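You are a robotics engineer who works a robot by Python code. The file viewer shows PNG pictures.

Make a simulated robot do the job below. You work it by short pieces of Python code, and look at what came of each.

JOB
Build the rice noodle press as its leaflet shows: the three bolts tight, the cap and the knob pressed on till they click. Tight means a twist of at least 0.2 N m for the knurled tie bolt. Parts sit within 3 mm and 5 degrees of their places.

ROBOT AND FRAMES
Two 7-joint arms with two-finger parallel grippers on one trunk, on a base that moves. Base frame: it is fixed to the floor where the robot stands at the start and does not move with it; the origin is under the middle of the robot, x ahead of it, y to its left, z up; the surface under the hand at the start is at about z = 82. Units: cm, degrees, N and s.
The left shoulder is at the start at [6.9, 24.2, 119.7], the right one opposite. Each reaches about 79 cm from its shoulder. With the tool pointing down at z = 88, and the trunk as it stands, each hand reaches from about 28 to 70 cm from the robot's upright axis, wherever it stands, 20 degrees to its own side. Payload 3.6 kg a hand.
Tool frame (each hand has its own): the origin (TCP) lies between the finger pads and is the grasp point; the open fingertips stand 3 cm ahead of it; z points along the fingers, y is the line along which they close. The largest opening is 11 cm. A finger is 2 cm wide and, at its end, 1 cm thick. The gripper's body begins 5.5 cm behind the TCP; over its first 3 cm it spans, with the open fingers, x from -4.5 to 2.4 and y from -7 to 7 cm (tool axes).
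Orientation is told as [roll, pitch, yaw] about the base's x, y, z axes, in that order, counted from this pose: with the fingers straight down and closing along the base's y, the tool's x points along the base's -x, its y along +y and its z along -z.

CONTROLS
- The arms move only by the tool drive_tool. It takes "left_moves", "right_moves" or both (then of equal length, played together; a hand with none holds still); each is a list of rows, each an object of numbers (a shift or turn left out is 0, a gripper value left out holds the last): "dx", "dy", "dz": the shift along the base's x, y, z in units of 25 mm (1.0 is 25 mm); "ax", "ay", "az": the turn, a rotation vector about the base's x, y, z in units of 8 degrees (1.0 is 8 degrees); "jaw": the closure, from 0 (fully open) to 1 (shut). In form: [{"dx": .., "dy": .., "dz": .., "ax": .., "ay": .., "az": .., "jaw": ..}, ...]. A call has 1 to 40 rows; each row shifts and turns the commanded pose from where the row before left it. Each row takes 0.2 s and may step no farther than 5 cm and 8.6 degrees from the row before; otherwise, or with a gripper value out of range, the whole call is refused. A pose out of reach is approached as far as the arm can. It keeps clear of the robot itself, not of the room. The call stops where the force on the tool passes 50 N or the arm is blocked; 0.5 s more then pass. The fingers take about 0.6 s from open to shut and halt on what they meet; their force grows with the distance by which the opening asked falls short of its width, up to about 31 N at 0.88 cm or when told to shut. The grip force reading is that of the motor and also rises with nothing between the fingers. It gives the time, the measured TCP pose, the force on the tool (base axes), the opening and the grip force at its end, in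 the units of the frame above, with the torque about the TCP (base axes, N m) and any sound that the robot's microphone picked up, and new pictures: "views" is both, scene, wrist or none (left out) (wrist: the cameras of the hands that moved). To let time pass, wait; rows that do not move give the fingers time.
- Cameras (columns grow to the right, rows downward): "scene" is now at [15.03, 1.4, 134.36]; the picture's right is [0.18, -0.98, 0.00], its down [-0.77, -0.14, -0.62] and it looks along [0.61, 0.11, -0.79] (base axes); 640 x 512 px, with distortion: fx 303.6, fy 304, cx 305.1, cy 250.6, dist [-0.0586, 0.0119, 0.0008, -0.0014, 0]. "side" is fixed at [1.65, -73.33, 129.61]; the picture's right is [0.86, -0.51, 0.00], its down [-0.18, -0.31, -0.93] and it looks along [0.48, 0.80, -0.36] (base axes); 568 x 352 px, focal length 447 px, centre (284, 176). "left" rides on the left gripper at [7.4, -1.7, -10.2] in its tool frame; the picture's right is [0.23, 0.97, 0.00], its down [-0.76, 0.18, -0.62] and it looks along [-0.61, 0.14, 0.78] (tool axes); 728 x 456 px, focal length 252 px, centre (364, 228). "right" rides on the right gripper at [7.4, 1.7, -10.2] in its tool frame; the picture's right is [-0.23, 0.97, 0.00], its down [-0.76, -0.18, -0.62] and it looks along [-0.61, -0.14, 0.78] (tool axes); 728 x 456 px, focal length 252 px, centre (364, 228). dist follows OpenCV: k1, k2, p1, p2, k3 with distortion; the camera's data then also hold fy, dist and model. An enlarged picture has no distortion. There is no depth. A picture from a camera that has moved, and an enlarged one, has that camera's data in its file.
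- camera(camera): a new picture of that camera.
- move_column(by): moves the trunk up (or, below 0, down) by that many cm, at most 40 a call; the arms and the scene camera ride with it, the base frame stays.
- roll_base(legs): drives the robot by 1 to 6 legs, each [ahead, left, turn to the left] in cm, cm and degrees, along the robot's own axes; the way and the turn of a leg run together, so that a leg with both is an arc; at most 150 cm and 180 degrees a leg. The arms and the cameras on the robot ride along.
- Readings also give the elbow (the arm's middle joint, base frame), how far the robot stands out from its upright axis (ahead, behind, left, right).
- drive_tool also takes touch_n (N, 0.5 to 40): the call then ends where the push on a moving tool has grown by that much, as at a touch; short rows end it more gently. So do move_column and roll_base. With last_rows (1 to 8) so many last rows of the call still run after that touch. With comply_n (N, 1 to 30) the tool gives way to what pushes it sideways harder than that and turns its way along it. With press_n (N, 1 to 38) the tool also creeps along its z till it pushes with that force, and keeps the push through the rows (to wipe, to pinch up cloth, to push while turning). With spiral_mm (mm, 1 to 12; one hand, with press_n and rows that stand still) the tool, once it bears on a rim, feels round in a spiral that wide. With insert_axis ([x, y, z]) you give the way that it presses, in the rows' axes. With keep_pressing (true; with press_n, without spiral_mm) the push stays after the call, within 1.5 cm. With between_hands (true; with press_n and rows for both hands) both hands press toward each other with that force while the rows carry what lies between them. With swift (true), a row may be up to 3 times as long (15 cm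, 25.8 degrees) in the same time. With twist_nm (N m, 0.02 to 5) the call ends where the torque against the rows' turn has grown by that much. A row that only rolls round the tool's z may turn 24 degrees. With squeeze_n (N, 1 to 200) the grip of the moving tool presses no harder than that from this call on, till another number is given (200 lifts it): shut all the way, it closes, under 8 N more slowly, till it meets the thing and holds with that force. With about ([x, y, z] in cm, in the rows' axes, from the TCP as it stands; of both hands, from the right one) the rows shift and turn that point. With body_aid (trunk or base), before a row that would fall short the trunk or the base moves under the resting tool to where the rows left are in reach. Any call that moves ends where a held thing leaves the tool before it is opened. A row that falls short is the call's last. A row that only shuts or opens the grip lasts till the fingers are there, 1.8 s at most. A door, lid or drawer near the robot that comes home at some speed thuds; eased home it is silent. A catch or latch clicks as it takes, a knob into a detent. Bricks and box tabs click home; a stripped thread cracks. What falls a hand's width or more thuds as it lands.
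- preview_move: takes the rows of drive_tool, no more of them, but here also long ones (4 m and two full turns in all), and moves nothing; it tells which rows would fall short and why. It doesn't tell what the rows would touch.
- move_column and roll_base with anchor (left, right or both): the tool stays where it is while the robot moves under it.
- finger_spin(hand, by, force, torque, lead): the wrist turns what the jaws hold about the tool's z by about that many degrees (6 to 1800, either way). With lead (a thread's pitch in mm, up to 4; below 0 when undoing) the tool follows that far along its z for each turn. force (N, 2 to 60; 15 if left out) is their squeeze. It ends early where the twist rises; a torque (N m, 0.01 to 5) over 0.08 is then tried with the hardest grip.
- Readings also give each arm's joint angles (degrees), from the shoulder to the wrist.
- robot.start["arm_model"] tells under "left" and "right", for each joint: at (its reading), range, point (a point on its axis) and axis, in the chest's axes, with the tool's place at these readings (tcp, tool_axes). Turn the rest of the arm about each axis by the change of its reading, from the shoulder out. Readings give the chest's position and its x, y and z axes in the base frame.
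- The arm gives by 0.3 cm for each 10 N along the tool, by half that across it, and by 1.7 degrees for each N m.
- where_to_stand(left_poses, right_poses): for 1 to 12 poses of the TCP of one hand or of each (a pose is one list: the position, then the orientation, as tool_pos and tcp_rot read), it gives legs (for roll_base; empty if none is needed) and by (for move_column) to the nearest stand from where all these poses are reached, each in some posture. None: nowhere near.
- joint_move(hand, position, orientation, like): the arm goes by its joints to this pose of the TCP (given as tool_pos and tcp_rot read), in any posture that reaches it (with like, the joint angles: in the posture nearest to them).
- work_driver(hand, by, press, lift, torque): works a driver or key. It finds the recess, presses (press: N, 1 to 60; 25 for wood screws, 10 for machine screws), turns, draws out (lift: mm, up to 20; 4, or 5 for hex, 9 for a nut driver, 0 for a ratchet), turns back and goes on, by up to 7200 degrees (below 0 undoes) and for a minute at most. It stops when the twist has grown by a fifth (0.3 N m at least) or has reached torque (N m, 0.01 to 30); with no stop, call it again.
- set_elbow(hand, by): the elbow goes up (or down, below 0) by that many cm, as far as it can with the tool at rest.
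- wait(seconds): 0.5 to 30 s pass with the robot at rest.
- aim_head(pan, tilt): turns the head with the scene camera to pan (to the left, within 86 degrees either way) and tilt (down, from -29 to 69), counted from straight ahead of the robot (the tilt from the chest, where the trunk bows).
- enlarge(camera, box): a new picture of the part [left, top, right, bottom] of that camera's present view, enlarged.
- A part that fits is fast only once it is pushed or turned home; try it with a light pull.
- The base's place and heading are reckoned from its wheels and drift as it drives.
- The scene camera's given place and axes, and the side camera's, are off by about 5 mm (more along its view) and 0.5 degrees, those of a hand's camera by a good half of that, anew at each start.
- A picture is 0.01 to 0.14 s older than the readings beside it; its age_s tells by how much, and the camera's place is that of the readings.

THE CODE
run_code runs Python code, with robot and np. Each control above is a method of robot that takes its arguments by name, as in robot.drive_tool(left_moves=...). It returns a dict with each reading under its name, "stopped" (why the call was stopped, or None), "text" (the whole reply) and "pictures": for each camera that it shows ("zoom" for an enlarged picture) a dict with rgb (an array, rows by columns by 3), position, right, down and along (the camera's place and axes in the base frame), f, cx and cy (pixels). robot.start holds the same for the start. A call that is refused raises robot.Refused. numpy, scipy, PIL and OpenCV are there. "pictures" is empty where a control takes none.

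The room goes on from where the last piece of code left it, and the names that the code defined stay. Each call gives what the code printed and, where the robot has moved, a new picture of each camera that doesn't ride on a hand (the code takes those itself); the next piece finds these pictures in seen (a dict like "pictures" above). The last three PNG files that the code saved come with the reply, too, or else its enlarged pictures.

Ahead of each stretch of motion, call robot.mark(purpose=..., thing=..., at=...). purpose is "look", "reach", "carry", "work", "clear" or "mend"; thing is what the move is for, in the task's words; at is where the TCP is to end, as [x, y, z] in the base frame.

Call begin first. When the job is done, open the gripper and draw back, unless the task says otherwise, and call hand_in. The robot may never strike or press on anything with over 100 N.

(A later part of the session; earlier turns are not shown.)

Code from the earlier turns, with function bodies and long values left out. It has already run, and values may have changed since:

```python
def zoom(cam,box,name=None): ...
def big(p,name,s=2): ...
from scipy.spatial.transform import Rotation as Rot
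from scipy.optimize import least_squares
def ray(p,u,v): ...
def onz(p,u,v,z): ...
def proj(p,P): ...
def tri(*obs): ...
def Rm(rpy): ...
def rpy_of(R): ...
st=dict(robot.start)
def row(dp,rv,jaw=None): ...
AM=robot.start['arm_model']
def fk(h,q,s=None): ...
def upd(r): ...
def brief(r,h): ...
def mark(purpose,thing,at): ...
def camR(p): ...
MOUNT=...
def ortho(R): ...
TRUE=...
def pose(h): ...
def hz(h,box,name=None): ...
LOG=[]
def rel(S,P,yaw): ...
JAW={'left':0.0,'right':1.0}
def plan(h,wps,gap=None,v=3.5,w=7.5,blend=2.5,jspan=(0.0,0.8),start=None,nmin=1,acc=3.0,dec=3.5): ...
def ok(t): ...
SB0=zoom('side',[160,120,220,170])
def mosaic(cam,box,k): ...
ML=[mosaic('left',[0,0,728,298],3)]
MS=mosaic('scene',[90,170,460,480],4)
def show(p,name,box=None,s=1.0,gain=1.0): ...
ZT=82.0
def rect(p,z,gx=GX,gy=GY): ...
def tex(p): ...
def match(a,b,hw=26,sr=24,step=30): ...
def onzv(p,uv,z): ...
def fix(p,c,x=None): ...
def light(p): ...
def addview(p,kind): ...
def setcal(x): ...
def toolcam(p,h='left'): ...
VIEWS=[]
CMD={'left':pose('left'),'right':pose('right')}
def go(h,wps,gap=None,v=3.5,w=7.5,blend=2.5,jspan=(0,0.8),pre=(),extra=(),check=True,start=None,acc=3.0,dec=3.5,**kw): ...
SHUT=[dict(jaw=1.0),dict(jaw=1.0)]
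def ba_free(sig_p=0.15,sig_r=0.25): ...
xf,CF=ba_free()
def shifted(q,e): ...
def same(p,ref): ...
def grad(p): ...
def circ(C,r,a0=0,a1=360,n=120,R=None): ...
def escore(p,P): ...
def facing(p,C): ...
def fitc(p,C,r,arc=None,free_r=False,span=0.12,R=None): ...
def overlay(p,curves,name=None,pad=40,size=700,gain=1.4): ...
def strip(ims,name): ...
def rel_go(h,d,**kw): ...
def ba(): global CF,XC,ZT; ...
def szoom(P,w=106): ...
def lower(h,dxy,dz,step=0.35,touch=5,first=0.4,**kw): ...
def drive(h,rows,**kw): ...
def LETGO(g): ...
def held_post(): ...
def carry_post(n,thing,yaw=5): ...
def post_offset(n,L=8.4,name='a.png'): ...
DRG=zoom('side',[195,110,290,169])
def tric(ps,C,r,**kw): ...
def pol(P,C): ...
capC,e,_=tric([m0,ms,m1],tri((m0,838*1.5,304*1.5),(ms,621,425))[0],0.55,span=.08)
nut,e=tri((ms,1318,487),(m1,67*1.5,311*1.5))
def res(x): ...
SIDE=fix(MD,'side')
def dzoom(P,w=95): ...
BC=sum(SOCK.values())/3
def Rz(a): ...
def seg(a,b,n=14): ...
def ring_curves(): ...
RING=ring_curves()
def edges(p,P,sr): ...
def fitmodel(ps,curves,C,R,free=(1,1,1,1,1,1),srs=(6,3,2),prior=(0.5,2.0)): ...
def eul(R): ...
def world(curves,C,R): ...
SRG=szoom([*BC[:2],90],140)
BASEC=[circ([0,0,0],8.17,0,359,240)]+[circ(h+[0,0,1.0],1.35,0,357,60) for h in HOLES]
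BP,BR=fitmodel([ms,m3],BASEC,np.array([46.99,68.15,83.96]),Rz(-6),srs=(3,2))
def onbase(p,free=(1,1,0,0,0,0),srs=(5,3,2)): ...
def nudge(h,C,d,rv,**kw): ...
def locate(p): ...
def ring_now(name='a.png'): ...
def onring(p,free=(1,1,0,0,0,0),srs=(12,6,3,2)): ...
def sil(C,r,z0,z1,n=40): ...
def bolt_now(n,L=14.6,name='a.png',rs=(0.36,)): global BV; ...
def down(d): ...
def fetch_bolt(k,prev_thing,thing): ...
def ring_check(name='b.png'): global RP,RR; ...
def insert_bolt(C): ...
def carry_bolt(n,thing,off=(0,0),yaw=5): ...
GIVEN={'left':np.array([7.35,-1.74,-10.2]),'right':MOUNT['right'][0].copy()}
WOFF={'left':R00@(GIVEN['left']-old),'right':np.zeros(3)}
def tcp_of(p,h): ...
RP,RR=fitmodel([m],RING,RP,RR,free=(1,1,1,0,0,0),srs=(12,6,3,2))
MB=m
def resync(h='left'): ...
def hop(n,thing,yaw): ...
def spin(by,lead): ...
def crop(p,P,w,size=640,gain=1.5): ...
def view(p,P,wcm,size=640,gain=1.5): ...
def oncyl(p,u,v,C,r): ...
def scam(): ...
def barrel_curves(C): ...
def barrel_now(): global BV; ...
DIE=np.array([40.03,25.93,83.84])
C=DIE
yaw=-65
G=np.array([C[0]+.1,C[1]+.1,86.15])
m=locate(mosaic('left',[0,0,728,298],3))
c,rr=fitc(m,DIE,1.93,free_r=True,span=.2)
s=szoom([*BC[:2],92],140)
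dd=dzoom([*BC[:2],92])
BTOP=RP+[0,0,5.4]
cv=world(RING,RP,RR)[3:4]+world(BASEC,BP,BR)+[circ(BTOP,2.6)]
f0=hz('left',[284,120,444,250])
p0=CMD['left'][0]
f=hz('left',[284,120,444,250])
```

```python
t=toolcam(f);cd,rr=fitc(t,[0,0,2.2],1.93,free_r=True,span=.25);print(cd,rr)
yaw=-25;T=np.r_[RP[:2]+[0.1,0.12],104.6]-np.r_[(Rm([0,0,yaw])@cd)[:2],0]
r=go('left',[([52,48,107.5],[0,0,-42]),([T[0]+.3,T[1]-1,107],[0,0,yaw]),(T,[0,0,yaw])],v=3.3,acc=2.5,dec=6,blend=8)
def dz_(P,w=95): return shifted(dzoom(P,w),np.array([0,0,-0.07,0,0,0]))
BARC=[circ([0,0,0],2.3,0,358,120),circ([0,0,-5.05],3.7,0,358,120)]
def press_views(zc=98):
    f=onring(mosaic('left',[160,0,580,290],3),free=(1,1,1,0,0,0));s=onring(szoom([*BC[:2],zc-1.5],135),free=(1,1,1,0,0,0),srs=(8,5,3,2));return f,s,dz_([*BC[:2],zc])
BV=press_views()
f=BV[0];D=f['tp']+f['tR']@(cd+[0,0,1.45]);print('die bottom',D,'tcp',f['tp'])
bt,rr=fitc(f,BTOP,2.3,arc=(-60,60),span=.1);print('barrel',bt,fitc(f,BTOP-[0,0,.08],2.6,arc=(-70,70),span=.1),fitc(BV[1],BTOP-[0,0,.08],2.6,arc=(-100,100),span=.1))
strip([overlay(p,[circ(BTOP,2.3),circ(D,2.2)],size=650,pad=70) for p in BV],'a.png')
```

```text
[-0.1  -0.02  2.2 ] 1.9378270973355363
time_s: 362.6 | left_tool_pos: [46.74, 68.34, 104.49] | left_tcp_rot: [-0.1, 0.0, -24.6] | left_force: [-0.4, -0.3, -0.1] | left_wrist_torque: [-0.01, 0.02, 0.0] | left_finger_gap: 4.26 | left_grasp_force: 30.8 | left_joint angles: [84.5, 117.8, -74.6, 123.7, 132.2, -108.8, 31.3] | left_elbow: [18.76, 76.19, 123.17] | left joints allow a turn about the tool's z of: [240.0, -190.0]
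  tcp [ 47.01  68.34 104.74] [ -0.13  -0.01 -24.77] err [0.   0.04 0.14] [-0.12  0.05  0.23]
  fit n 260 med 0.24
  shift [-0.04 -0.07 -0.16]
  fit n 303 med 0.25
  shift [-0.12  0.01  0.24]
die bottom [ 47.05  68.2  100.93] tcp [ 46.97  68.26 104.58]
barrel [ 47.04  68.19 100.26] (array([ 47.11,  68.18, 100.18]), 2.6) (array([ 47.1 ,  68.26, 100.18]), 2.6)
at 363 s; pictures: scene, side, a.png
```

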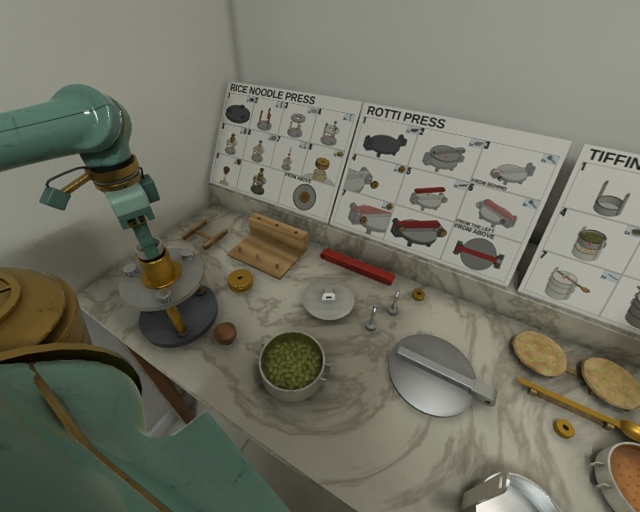

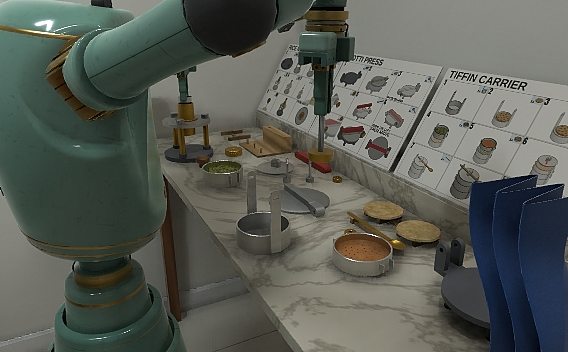

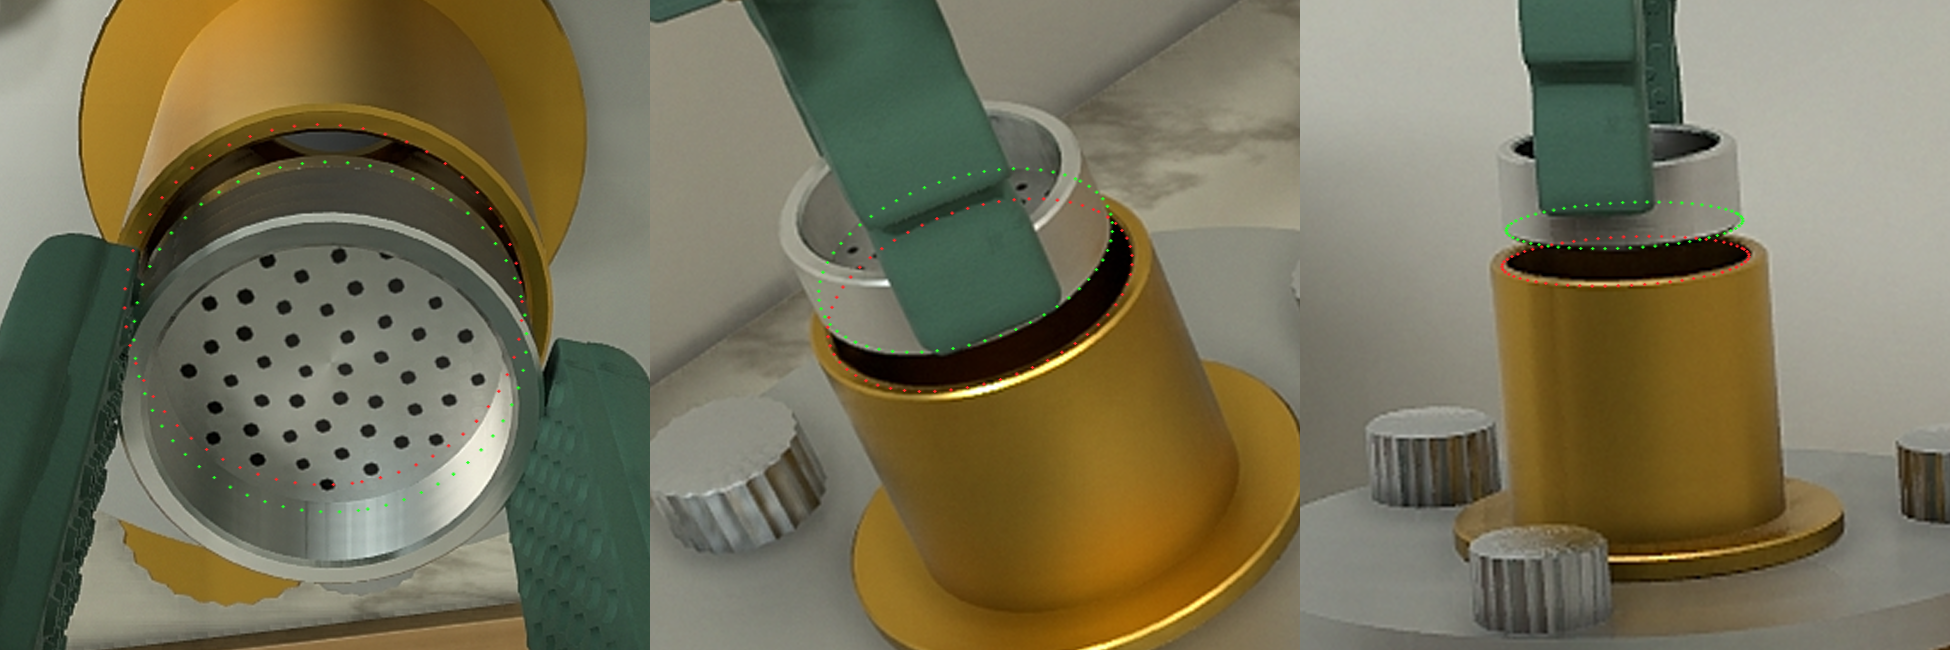

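```python
r=drive('left',[row([0.05,-0.01,-0.3],[0,0,0])]+[down(0.22)]*4,touch_n=4)
BV=press_views();f=BV[0];print(f['tp'])
strip([overlay(p,[circ(BTOP+[.05,.06,0],2.3)],size=650,pad=70) for p in BV],'a.png')
```

```text
time_s: 364.0 | left_tool_pos: [46.75, 68.2, 103.4] | left_tcp_rot: [-0.1, 0.0, -24.6] | left_force: [0.0, -0.1, -0.4] | left_wrist_torque: [0.01, 0.0, -0.04] | left_finger_gap: 4.26 | left_grasp_force: 30.7 | left_joint angles: [84.8, 117.7, -77.1, 124.1, 129.6, -106.3, 30.3] | left_elbow: [19.05, 76.07, 122.98] | left joints allow a turn about the tool's z of: [240.0, -190.0]
  tcp [ 46.84  68.34 103.51] [ -0.01   0.05 -24.72] err [-0.22  0.05  0.09] [0.01 0.05 0.28]
  fit n 271 med 0.25
  shift [ 0.13 -0.15 -0.07]
  fit n 329 med 0.28
  shift [-0.11  0.01  0.24]
[ 46.97  68.19 103.44]
at 364 s; pictures: scene, side, a.png
```

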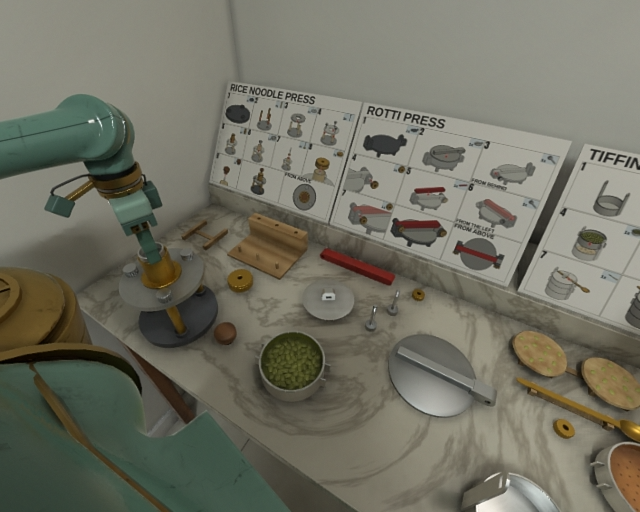

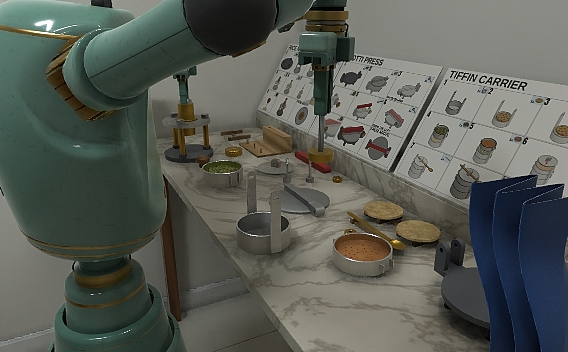

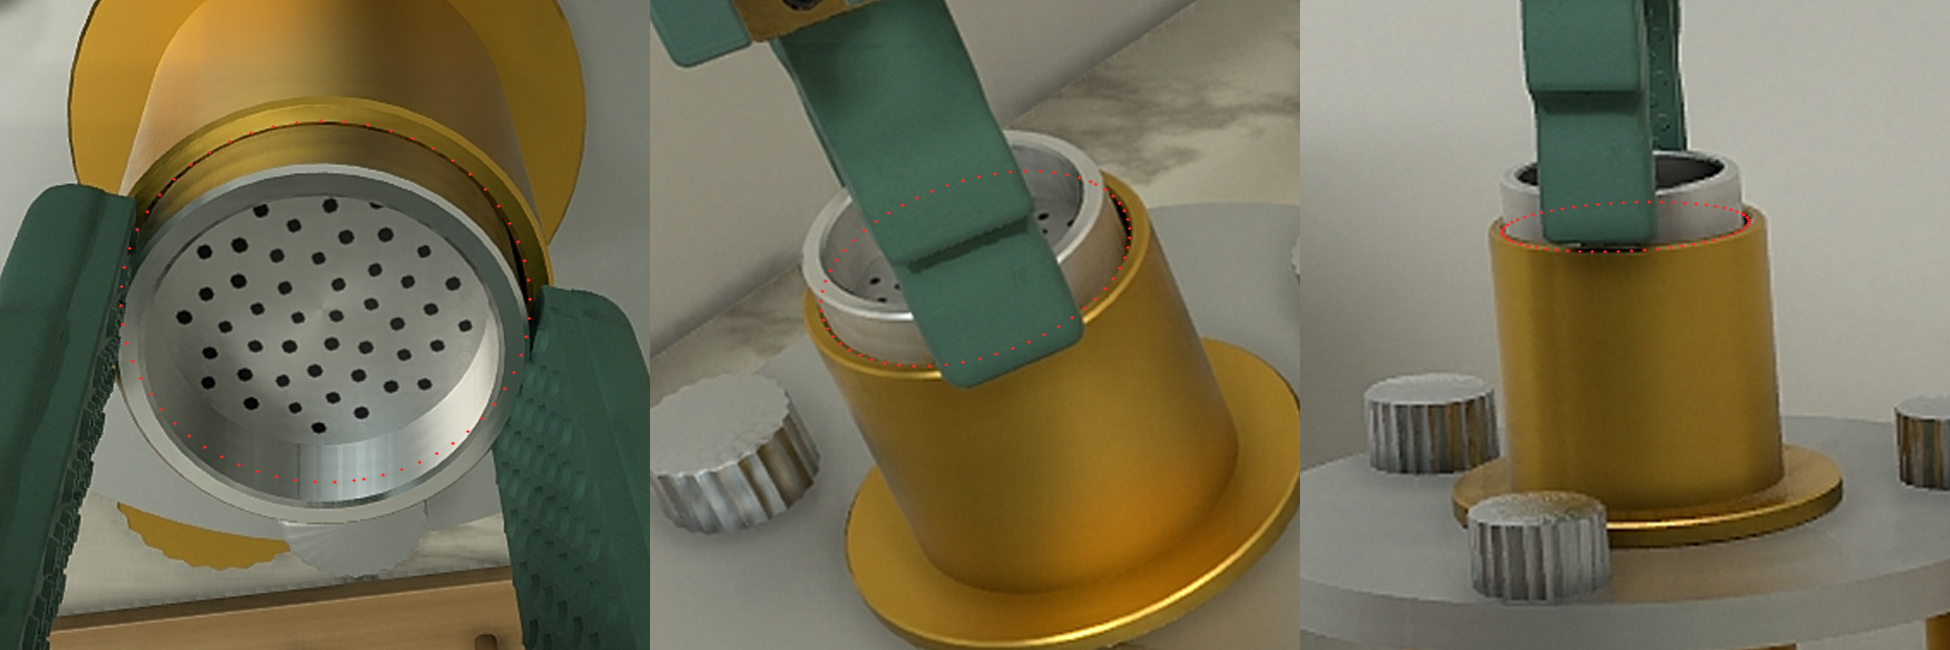

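```python
mark('clear','die',CMD['left'][0]);drive('left',LETGO(7.6))
f=hz('left',[284,110,444,250]);show(f,'a.png',s=1.5,gain=1.8)
ms=same(MS,CF[0]);m3=same(ML[3],CF[4]);m0=same(ML[0],CF[1]);m1=same(ML[1],CF[2]);m5=same(ML[5],CF[6])
capC,e,_=tric([m0,ms,m1,MB],capC,0.55,span=.08);print('cap',capC,e)
V=[view(p,capC-[0,0,.8],8,gain=1.3) for p in (same(DRG,SIDE),m3,m0)];strip([v['rgb'] for v in V],'b.png')
KN,e=tri((ms,562,634),(m0,749*1.5,84*1.5),(MB,965*1.5,366*1.5));print(KN,e)
V=[view(p,KN-[0,0,1.5],6,gain=1.5) for p in (same(SB0,SIDE),m3,same(SRG,CF[0]))];strip([v['rgb'] for v in V],'c.png')
```

```text
time_s: 364.6 | left_tool_pos: [46.87, 68.26, 103.43] | left_tcp_rot: [-0.1, 0.0, -24.6] | left_force: [-0.1, 0.6, 0.1] | left_mean force: [-0.15, 0.42, -0.33] | left_wrist_torque: [-0.01, -0.01, -0.01] | left_finger_gap: 7.56 | left_grasp_force: 0.0 | left_joint angles: [84.7, 117.6, -76.9, 124.0, 129.7, -106.5, 30.4] | left_elbow: [18.84, 76.04, 123.31] | left joints allow a turn about the tool's z of: [240.0, -190.0] | heard: thud
  tcp [ 46.99  68.27 103.46] [ -0.07  -0.03 -24.8 ] err [-0.07 -0.02  0.04] [-0.08  0.01  0.2 ]
cap [60.81 62.18 84.04] [0.02, 0.04, 0.03, 0.06]
[47.16 55.23 84.96] [0.07, 0.13, 0.09]
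at 365 s; pictures: scene, side, a.png, b.png, c.png
```

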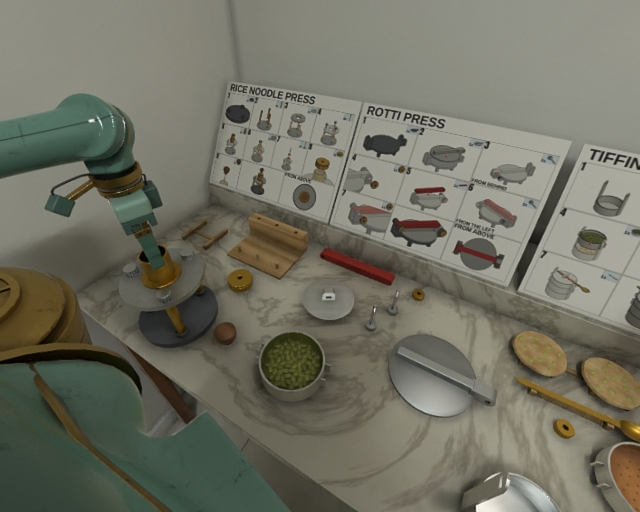

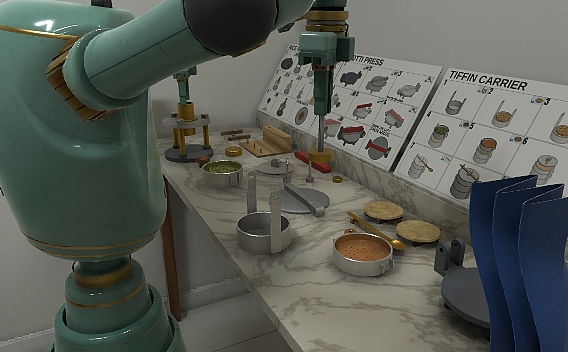

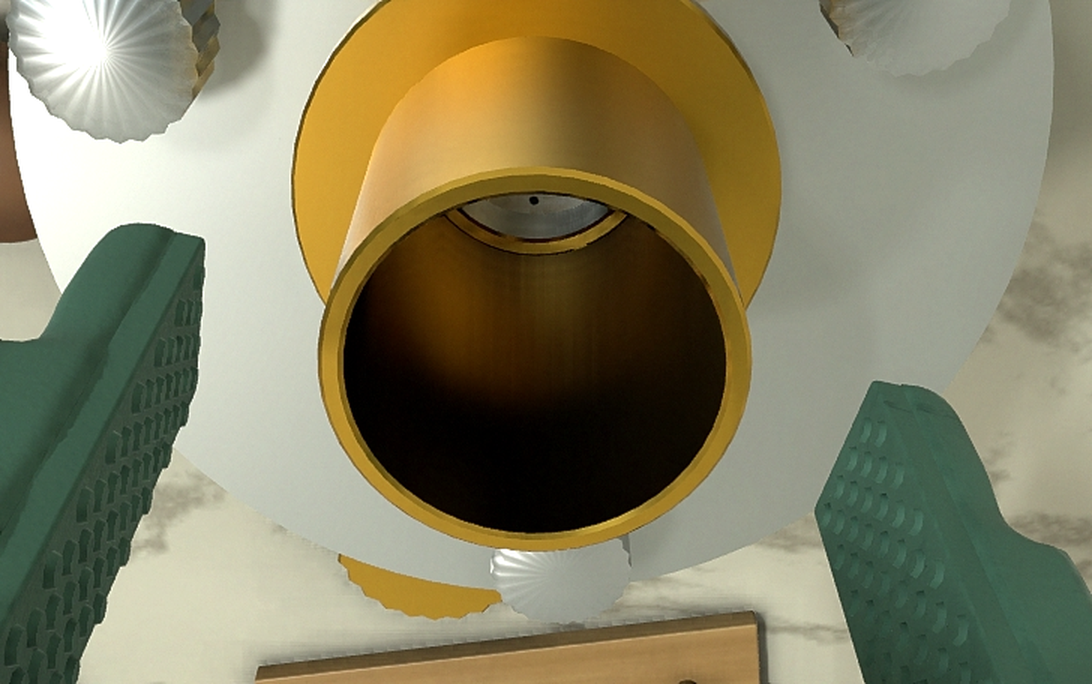

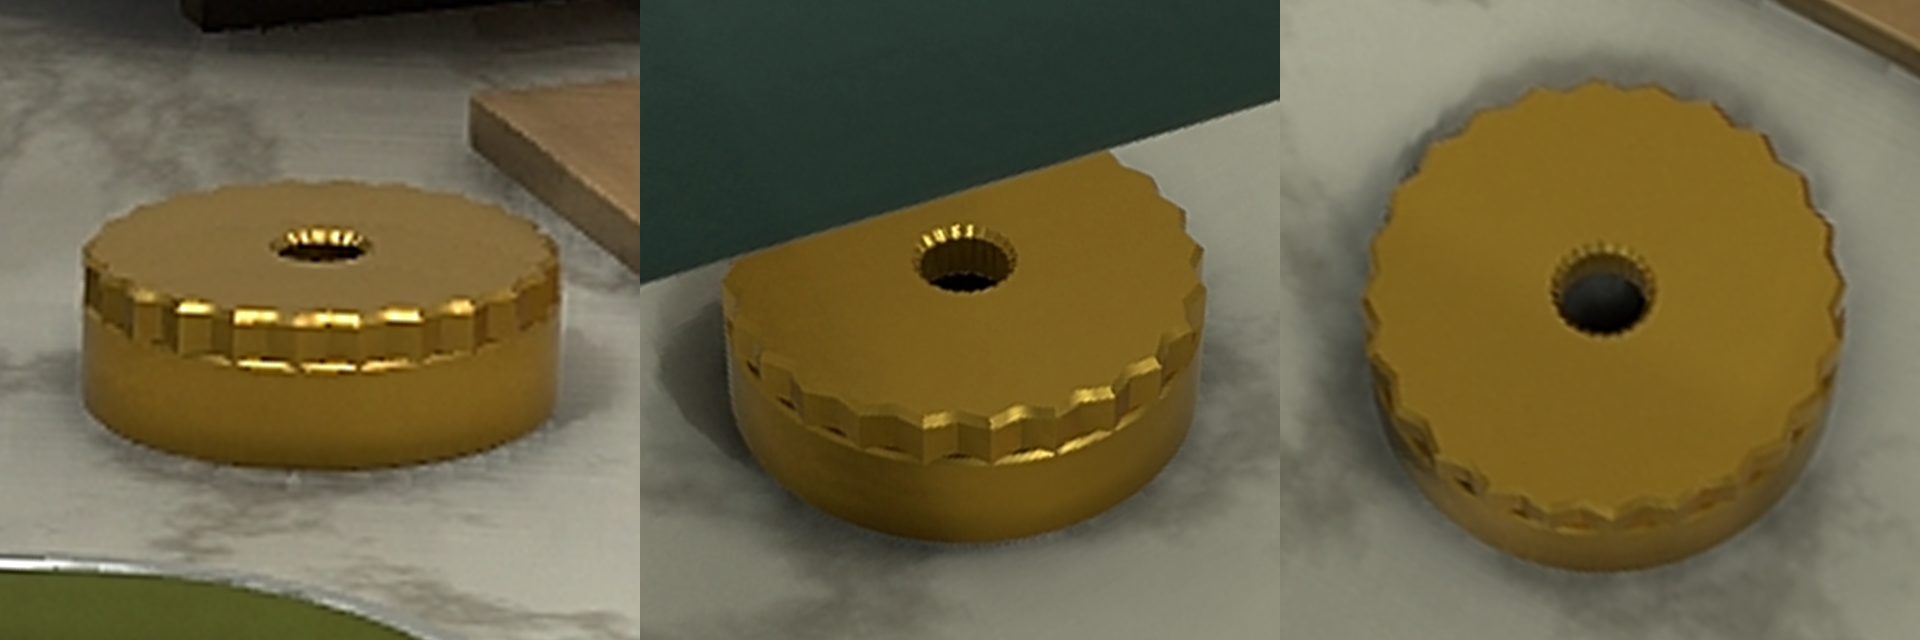

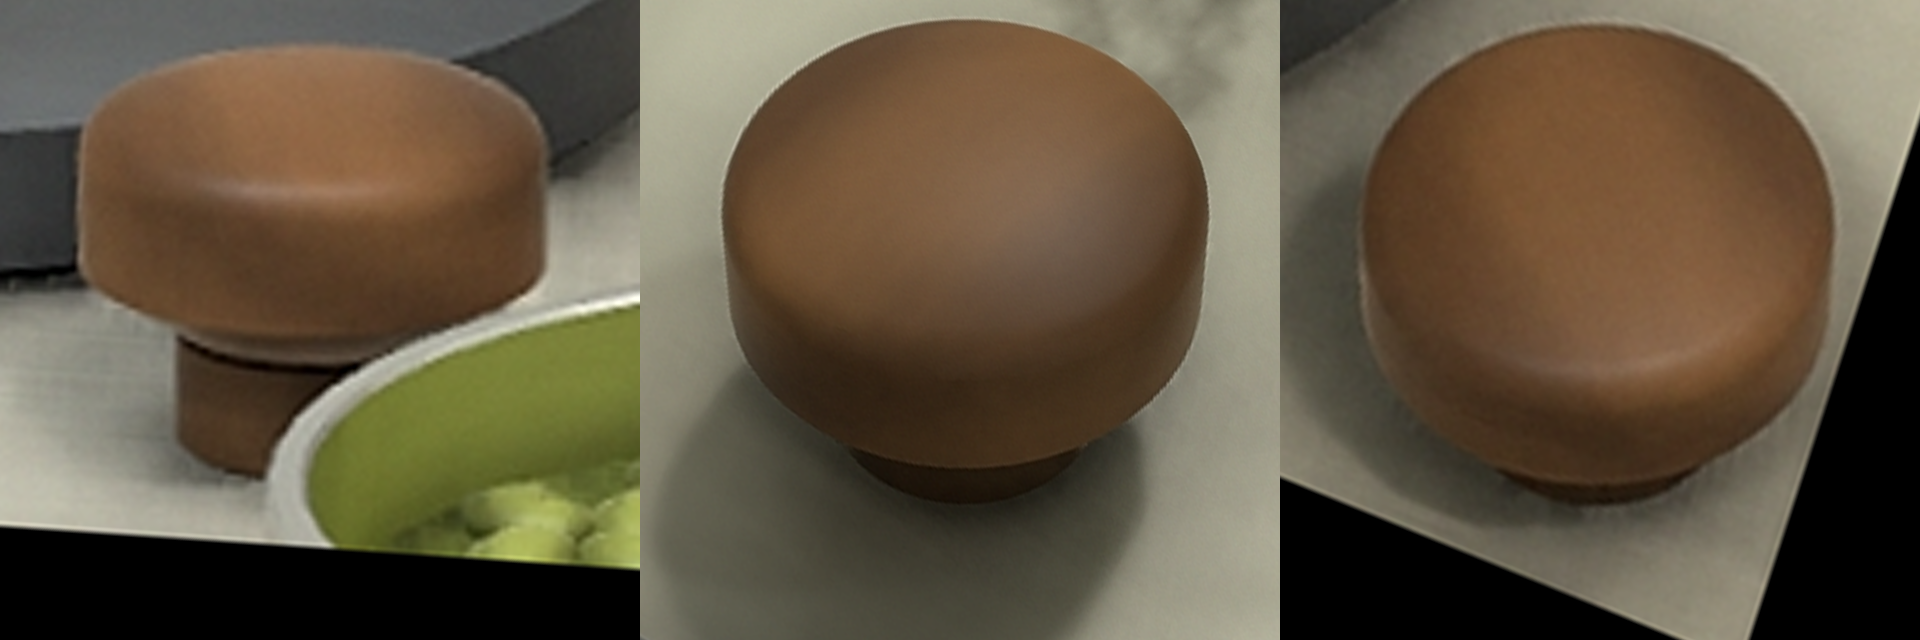

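```python
ff=same(f,onring(mosaic('left',[160,0,580,290],3),free=(1,1,1,0,0,0)))
BTOP=np.array([47.05,68.18,100.26])
def farcyl(p,u,v,C,r):
    o,d=ray(p,u,v);q=o[:2]-C[:2];a=d[:2]@d[:2];b=q@d[:2];t=(-b+np.sqrt(b*b-a*(q@q-r*r)))/a;return o+t*d
print([farcyl(ff,u/1.5,v/1.5,BTOP,2.25) for u,v in((535,255),(445,216),(628,215))])
S1=np.array(st['robot x, y, heading']);S2=np.array([9,31,45.])
def virt(P,R):
    Q=Rz(S1[2]-S2[2]);return np.r_[S1[:2],0]+Q@(np.array(P)-np.r_[S2[:2],0]),Q@R
def ik(h,P,R,q0,s=None):
    lo,hi=np.array(AM[h]['range']).T
    def res(q):
        p,r,_=fk(h,q,s);return np.r_[p-P,Rot.from_matrix(r@R.T).as_rotvec(degrees=True)*.3,(q-q0)*0.003]
    o=least_squares(res,np.clip(q0,lo+.1,hi-.1),bounds=(np.r_[lo[:6],-900],np.r_[hi[:6],900]));return o.x,np.linalg.norm(o.fun[:6])
def trace(h,wps):
    p,R=pose(h);q=np.array(st[h+'_joint angles']);rows=[]
    for P,R2 in wps:
        rv=Rot.from_matrix(R2@R.T).as_rotvec();rows.append(row(P-p,np.degrees(rv)))
        for t in np.linspace(0,1,5)[1:]: q,e=ik(h,p+(P-p)*t,Rot.from_rotvec(rv*t).as_matrix()@R,q)
        print('   ',q.round(0),round(e,2));p,R=P,R2
    print(robot.preview_move(**{h+'_moves':rows})['text'])
seq=[([47,68,112],Rm([0,0,10])),([47,68,103],Rm([0,0,10])),([47,68,110],Rm([0,0,10])),([61,62,108],Rm([0,0,-150])),([60.8,62.2,86],Rm([0,0,-150])),([61,62,108],Rm([0,0,-150])),([47,68,110],Rm([0,0,-130])),([47,68,103],Rm([0,0,-130])),([47,68,110],Rm([0,0,-130])),([47.2,50,100],Rm([0,30,-90])),([47.2,54.4,86.3],Rm([0,30,-90])),([47.2,52,105],Rm([0,30,-90])),([47,67,108],Rm([0,30,-90]))]
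trace('right',[virt(*w) for w in seq])
seq=[([47,68,112],Rm([0,0,60])),([47,68,103],Rm([0,0,60])),([61,62,108],Rm([0,0,70])),([60.8,62.2,86],Rm([0,0,70])),([47,68,110],Rm([0,0,70])),([47.2,50,100],Rm([0,-12,85])),([47.2,54.4,86.3],Rm([0,-12,85])),([47,67,108],Rm([0,-12,85]))]
trace('right',[virt(*w) for w in seq])
```

```text
fit n 249 med 0.23
  shift [ 0.01 -0.07  0.04]
[array([49.25, 67.69, 91.73]), array([48.19, 66.24, 91.71]), array([48.88, 69.49, 91.63])]
    [ 116.    7.  -97.   69. -108.  112. -120.] 0.0
    [ 106.    8.  -98.   74. -113.  103. -112.] 0.0
    [ 113.    7.  -97.   71. -109.  110. -118.] 0.0
    [ 103.   23.  -85.   69. -130.  122.   19.] 0.0
    [  78.   20.  -83.   62. -136.   98.   28.] 0.0
    [ 103.   23.  -85.   69. -130.  122.   19.] 0.0
    [ 105.    7.  -84.   71. -128.  123.   17.] 0.0
    [  97.    8.  -85.   74. -131.  116.   22.] 0.0
    [ 105.    7.  -84.   71. -128.  123.   17.] 0.0
    [  80.   56.  -79.  138. -141.   84.   14.] 0.0
    [  65.   46.  -86.  120. -157.   70.   17.] 0.0
    [  87.   52.  -75.  135. -135.   90.   12.] 0.0
    [  94.   26.  -77.  103. -134.   91.    5.] 0.0
every row is in reach
    [ 117.    7. -100.   69. -105.  110. -169.] 0.0
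    [ 108.    8. -101.   74. -109.  101. -162.] 0.0
    [ 114.   22. -106.   69. -106.  105. -194.] 0.0
    [  90.   19. -107.   62. -111.   83. -185.] 0.0
    [ 115.    7. -100.   71. -105.  107. -177.] 0.0
    [ 106.   45. -102.  129. -123.   87. -160.] 0.0
    [  89.   35. -108.  112. -136.   74. -155.] 0.0
    [ 111.   17.  -96.   88. -112.   94. -177.] 0.0
right hand would fall short: row 3, 4, 5 (row 3: joint 7 at its end (1 is at the shoulder); short by 9.3 cm and 6.0 degrees; another posture of the arm reaches the last pose; with body_aid the robot looks for a place from which the rows are in reach)
at 365 s; pictures: scene, side, 700_zoom.png, 701_zoom.png, 702_zoom.png
```

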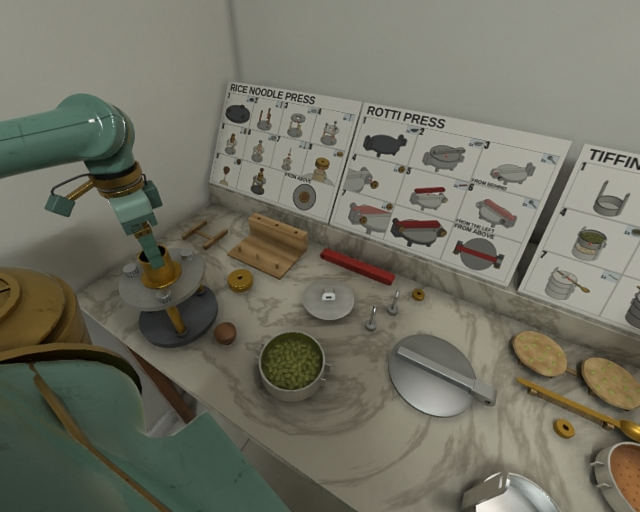

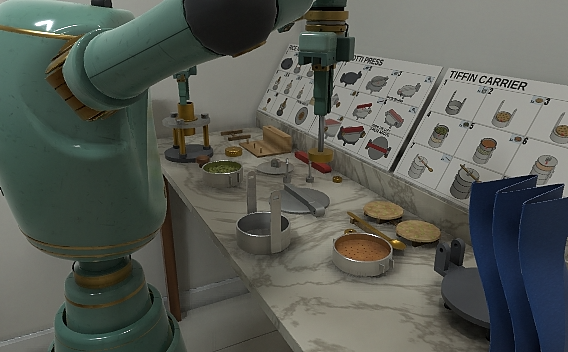

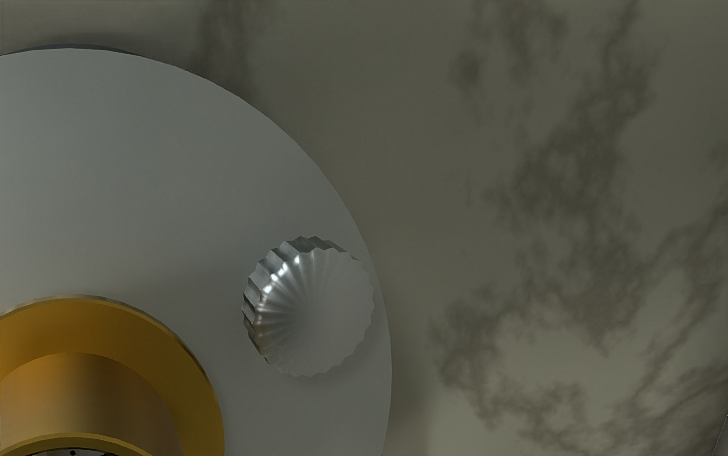

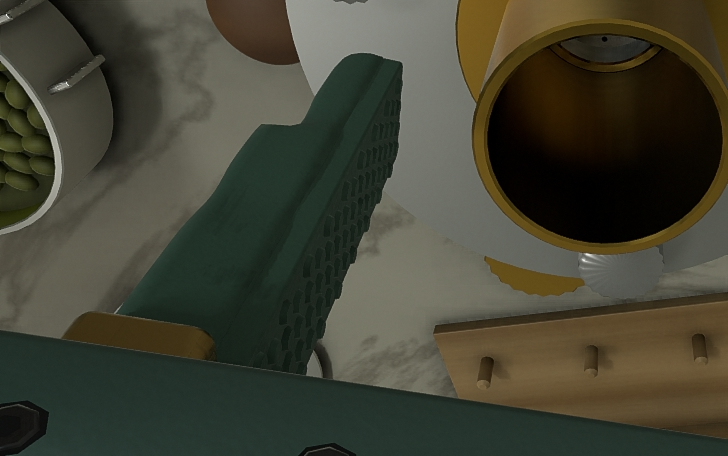

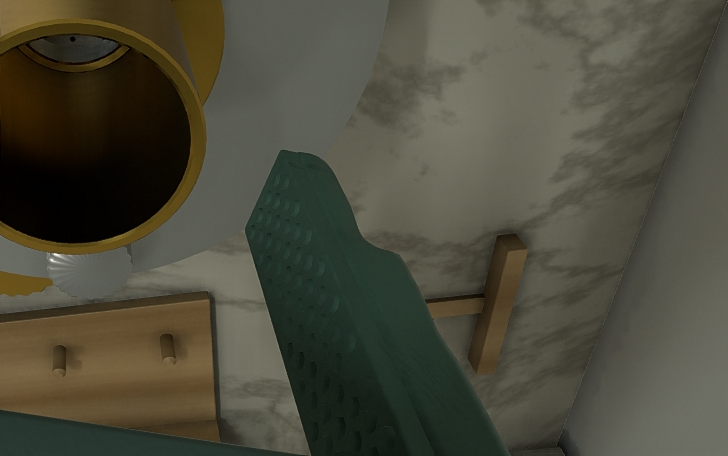

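```python
p0=CMD['left'][0]
mark('clear','die',[48.5,58,111])
go('left',[([p0[0],p0[1]-.5,107],None),([48.5,58,111],[0,0,-20])],blend=3)
mark('carry','plunger',[56.9,40.7,116])
r=upd(robot.roll_base(legs=[[-0.32,7.18,59.6]]));print(r['text'])
mark('look','press',st['right_tool_pos'])
r=upd(robot.aim_head(pan=0,tilt=40));print(r['head pan, tilt'],r['pictures']['scene']['position'])
hz('right',None,'a.png');
```

```text
time_s: 366.6 | left_tool_pos: [48.24, 57.92, 110.7] | left_tcp_rot: [-0.2, -0.3, -20.1] | left_force: [0.3, 0.5, 0.5] | left_wrist_torque: [-0.01, 0.02, 0.01] | left_finger_gap: 7.56 | left_grasp_force: 0.0 | left_joint angles: [71.1, 105.3, -45.6, 131.6, 150.0, -122.4, 67.1] | left_elbow: [25.63, 76.19, 124.38] | left joints allow a turn about the tool's z of: [260.0, -150.0]
  tcp [ 48.29  57.98 110.96] [ -0.21  -0.16 -19.91] err [-0.21 -0.02 -0.04] [-0.26 -0.07  0.09]
time_s: 369.9
left_tool_pos: [-2.09, 80.45, 110.84]
left_tcp_rot: [-0.3, -0.3, 38.9]
left_force: [0.0, 0.2, 0.8]
left_wrist_torque: [-0.02, -0.01, -0.02]
left_finger_gap: 7.56
left_grasp_force: 0.0
left_joint angles: [71.2, 105.4, -45.6, 131.5, 150.0, -122.4, 66.9]
left_elbow: [-29.02, 70.98, 124.33]
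right_tool_pos: [57.06, 40.52, 116.13]
right_tcp_rot: [-0.2, 0.1, 4.5]
right_force: [0.2, 0.4, -3.1]
right_wrist_torque: [0.04, -0.01, 0.0]
right_finger_gap: 0.95
right_grasp_force: 31.4
right_joint angles: [130.2, 56.6, -101.3, 111.5, -109.6, 122.1, -127.2]
right_elbow: [59.23, 11.99, 129.83]
trunk travel left (down, up): [-31.4, 44.9]
robot x, y, heading: [8.02, 30.3, 44.9]
stands out: [47.8, 29.6, 61.9, 55.5]
chest position: [11.55, 33.75, 120.03]
chest axes: [[0.7056, 0.6955, -0.1358], [-0.702, 0.7122, -0.0004], [0.0964, 0.0956, 0.9907]]
head pan, tilt: [42.1, 41.9]
[0.0, 40.0] [ 19.56  41.52 136.2 ]
at 371 s; pictures: scene, side, a.png
```

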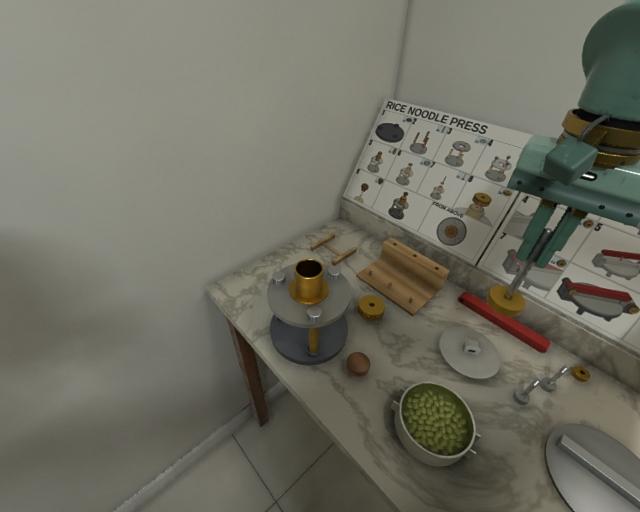

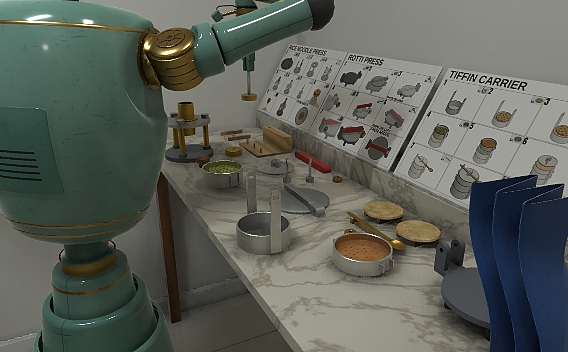

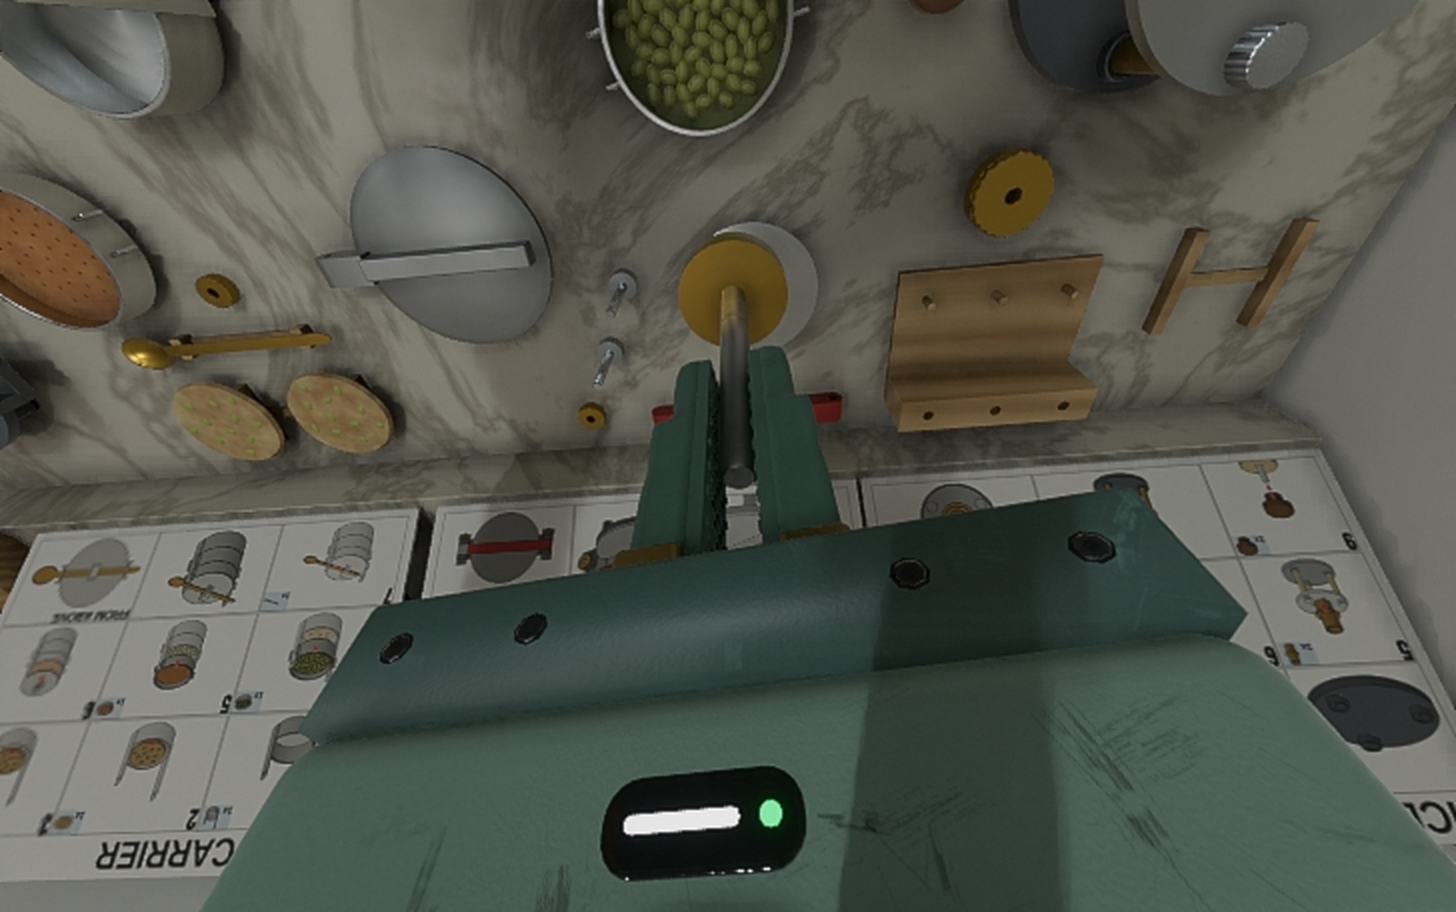

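```python
GIVEN['right']=np.array([7.35,1.74,-10.2])
MR=mosaic('right',[0,0,728,298],3)
A=np.array([onz(MR,1013*1.5,196*1.5,84.06),onz(MR,591*1.5,418*1.5,83.4)]);Bm=np.array([capC,nut]);print(A,Bm)
ang=lambda v:np.degrees(np.arctan2(v[1],v[0]))
th=ang(Bm[1]-Bm[0])-ang(A[1]-A[0]);tw=Bm.mean(0)-Rz(th)@A.mean(0);tw[2]=0;print(th,tw)
def tomap(p,th,tw):
    q=dict(p);Q=Rz(th)
    for k in('position','tp'):
        if k in p:q[k]=Q@p[k]+tw
    for k in('right','down','along','tR'):
        if k in p:q[k]=Q@p[k]
    return q
def locate(p,sp=.11,sr=.06):
    t=tex(p);t['z']=ZT;A=[];B=[]
    for (k,_,v),c in zip(VIEWS,CF):
        m=match(v,t)
        if len(m): A.append(onzv(c,m[:,:2],ZT));B.append(m[:,2:])
    A=np.vstack(A);B=np.vstack(B)
    s=least_squares(lambda e:np.r_[(onzv(shifted(p,e),B,ZT)-A)[:,:2].ravel()/.025,e/([sp]*3+[sr]*3)],np.zeros(6),loss='soft_l1');print('  locate',len(A),s.x,np.median(abs(s.fun))*.025)
    return shifted(p,s.x)
mr=locate(locate(tomap(MR,th,tw),.5,.5),.5,.5)
MS2=mosaic('scene',[200,210,520,430],4)
ms2=locate(locate(tomap(fix(MS2,'scene'),th,tw),.4,.4),.3,.3)
print(MR['tp'],rpy_of(MR['tR']),mr['tp'],rpy_of(mr['tR']))
a,b=fitmodel([ms2],RING,RP,RR,free=(1,1,1,0,0,1),srs=(8,5,3,2));print(a,eul(b),RP)
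print(fitc(ms2,BTOP,2.3))
```

```text
[[61.03 61.43 84.06]
 [76.14 23.13 83.4 ]] [[60.81 62.18 84.04]
 [76.49 23.73 83.4 ]]
0.6516028713379569 [ 0.55 -0.1   0.  ]
  locate 810 [-0.22 -0.11  0.22  0.25 -0.1  -0.07] 0.004876062201390141
  locate 803 [-0.    0.    0.   -0.   -0.01 -0.  ] 0.004490627106694234
  locate 681 [-0.13 -0.36 -0.04  0.02 -0.01 -0.1 ] 0.004355399625502798
  locate 697 [-0.  0.  0. -0. -0. -0.] 0.004608334498161781
[ 57.2   40.61 116.01] [-0.16  0.2   4.43] [ 57.06  41.05 116.23] [0.07 0.08 5.  ]
  fit n 302 med 0.22
[47.02 68.16 94.81] [ 0.17 -0.12 -5.2 ] [46.99 68.12 94.86]
(array([ 47.04,  68.17, 100.26]), 2.3)
at 371 s; pictures: 730_zoom.png, 731_zoom.png, 732_zoom.png
```

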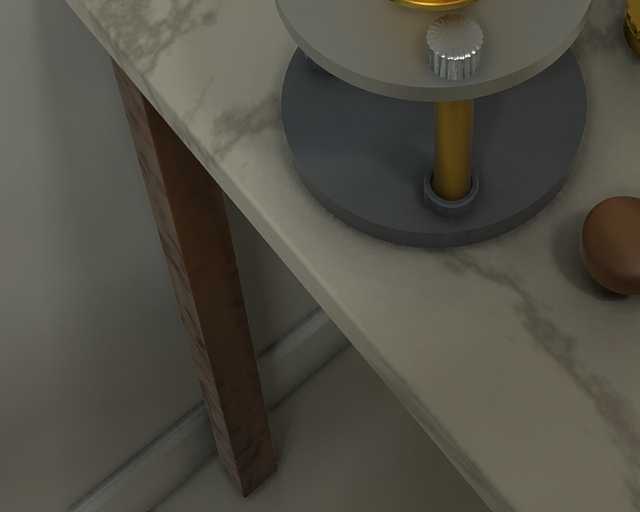

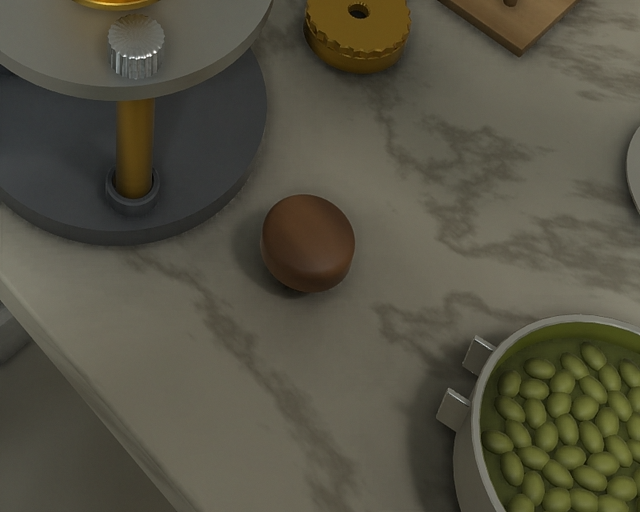

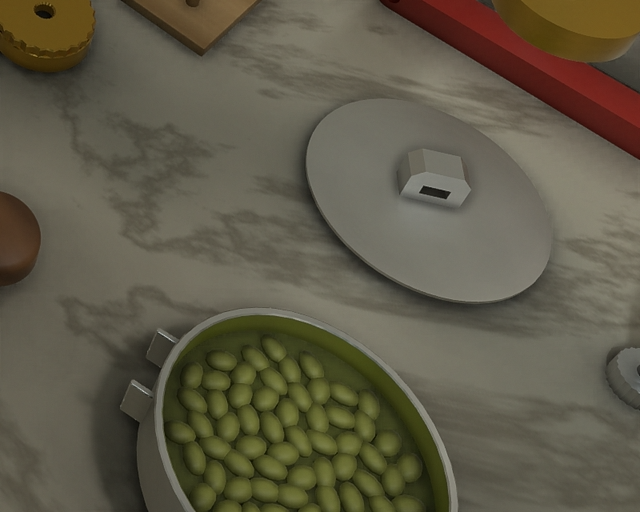

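```python
TH=0.56;Qw=Rz(TH)
dR=(Qw@MR['tR']).T@mr['tR'];c=np.array([0,0,3.]);TRUE['right']=[c+dR@(TRUE['right'][0]-c),dR@TRUE['right'][1]]
TW=mr['tp']-Qw@MR['tp']-[0,0,.1]
def tcp_of(p,h):
    M=MOUNT[h][1];R=ortho(camR(p))@M.T;P=np.array(p['position'])-R@GIVEN[h]+WOFF[h]
    return (Qw@P+TW,Qw@R) if h=='right' else (P,R)
def reck(rows):
    out=[]
    for x in rows:
        y=row(Qw.T@np.array([2.5*x.get(k,0) for k in('dx','dy','dz')]),Qw.T@np.array([8*x.get(k,0) for k in('ax','ay','az')]),x.get('jaw'));out.append(y)
    return out
import re
def drive(h,rows,**kw):
    rows=[dict(x) for x in rows];p,R=CMD[h];path=[(p,R)]
    for x in rows:
        if 'jaw' in x: JAW[h]=x['jaw']
        else: x['jaw']=JAW[h]
        p=p+2.5*np.array([x.get(k,0) for k in('dx','dy','dz')]);R=Rot.from_rotvec([8*x.get(k,0) for k in('ax','ay','az')],degrees=True).as_matrix()@R;path.append((p,R))
    r=upd(robot.drive_tool(**{h+'_moves':reck(rows)},**kw));brief(r,h)
    a,A=pose(h)
    if "row's line" in r['text']:
        k=int(re.search(r'stopped in row (\d+)',r['text']).group(1));p0,p1=path[k-1][0],path[k][0];d=p1-p0
        p=p0+d*((a-p0)@d)/max(d@d,1e-9);R=path[k][1];CMD[h]=(p,R if d@d>1e-6 else A)
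    else: CMD[h]=(a,A) if (r['stopped'] or 'press_n' in kw or 'comply_n' in kw or 'measured one' in r['text']) else (p,R)
    print('  tcp',a,rpy_of(A),'err',a-p,Rot.from_matrix(A@R.T).as_rotvec(degrees=True))
    LOG.append((h,rows,dict(st),a,A,p,R));return r
def mark(purpose,thing,at): robot.mark(purpose=purpose,thing=thing,at=[float(x) for x in Qw.T@(np.array(at,float)-TW)])
SCENE={k:ms2[k] for k in('position','right','down','along')}
def szoom(P,w=106):
    u,v=proj(same(seen['scene'],SCENE),P)[0];h=w*0.8;l=min(max(u-w/2,0),640-w);t=min(max(v-h/2,0),512-h)
    return same(zoom('scene',[l,t,l+w,t+h]),SCENE)
CMD['right']=pose('right');JAW['right']=1.0
f=hz('right',[284,100,444,260]);t=toolcam(f);PD,rr=fitc(t,[0,0,9.35],2.2,free_r=True,span=.3);print(PD,rr)
BTOP=np.array([47.04,68.17,100.26]);RP=np.array([47.01,68.15,94.85])
yaw=-70;T=BTOP+[0,0,0.8]-Rm([0,0,yaw])@(PD+[0,0,1.45])
mark('carry','plunger',[T[0],T[1],102.5])
r=go('right',[([T[0]+.3,T[1]-1,115.5],[0,0,yaw]),(T,[0,0,yaw])],v=3,dec=5,blend=3)
def onbarrel(p,free=(1,1,1,0,0,0),srs=(14,7,3,2),cap=False):
    a=facing(p,BTOP);cv=[circ([0,0,0],7.75,0,359,240)]+sil(BTOP,2.6,0.8,3.6 if cap else 5.0,30)(p)
    C,_=fitmodel([p],cv,RP,np.eye(3),free=free,srs=srs);print('  shift',RP-C);return shifted(p,np.r_[RP-C,0,0,0])
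def press_views(zc=100):
    f=onbarrel(mosaic('right',[160,0,580,290],3));s=onbarrel(szoom([*BC[:2],zc-1.5],125),free=(1,1,0,0,0,0),srs=(8,5,3,2));return f,s,dz_([*BC[:2],zc])
def plunger_now():
    global BV
    BV=press_views();f=BV[0];C=f['tp']+f['tR']@PD
    cv=lambda p:[circ([0,0,0],2.2,0,358,120)]+([] if 'tp' in p else sil(C,2.2,-1.2,-.1,16)(p))
    C2,_=fitmodel(BV,cv,C,np.eye(3),free=(1,1,1,0,0,0),srs=(5,3,2));print('disc',C,C2,'to barrel',BTOP-C2,'tcp',f['tp'])
    strip([overlay(p,[circ(BTOP-[0,0,.08],2.6),circ(C2,2.2)],size=650,pad=60) for p in BV],'a.png');return BTOP-C2
d=plunger_now()
```

```text
[-0.03  0.36  9.35] 2.1193401916043326
time_s: 375.3 | right_tool_pos: [46.97, 67.83, 111.8] | right_tcp_rot: [-0.1, -0.3, -70.5] | right_force: [0.3, 0.4, -2.7] | right_wrist_torque: [-0.01, 0.02, 0.0] | right_finger_gap: 0.95 | right_grasp_force: 31.1 | right_joint angles: [112.8, 4.6, -93.3, 64.2, -114.6, 116.7, -44.3] | right_elbow: [51.14, 39.34, 127.68] | right joints allow a turn about the tool's z of: [230.0, -130.0]
  tcp [ 46.61  68.07 112.  ] [ -0.15  -0.35 -69.87] err [-0.08  0.    0.14] [-0.38  0.01  0.13]
  fit n 203 med 0.04
  shift [ 0.21  0.   -0.04]
  fit n 229 med 0.19
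  shift [0.   0.04 0.  ]
  fit n 64 med 0.5
disc [ 47.16  68.11 102.61] [ 47.15  68.06 102.63] to barrel [-0.11  0.11 -2.37] tcp [ 46.81  68.07 111.96]
at 375 s; pictures: scene, side, a.png
```

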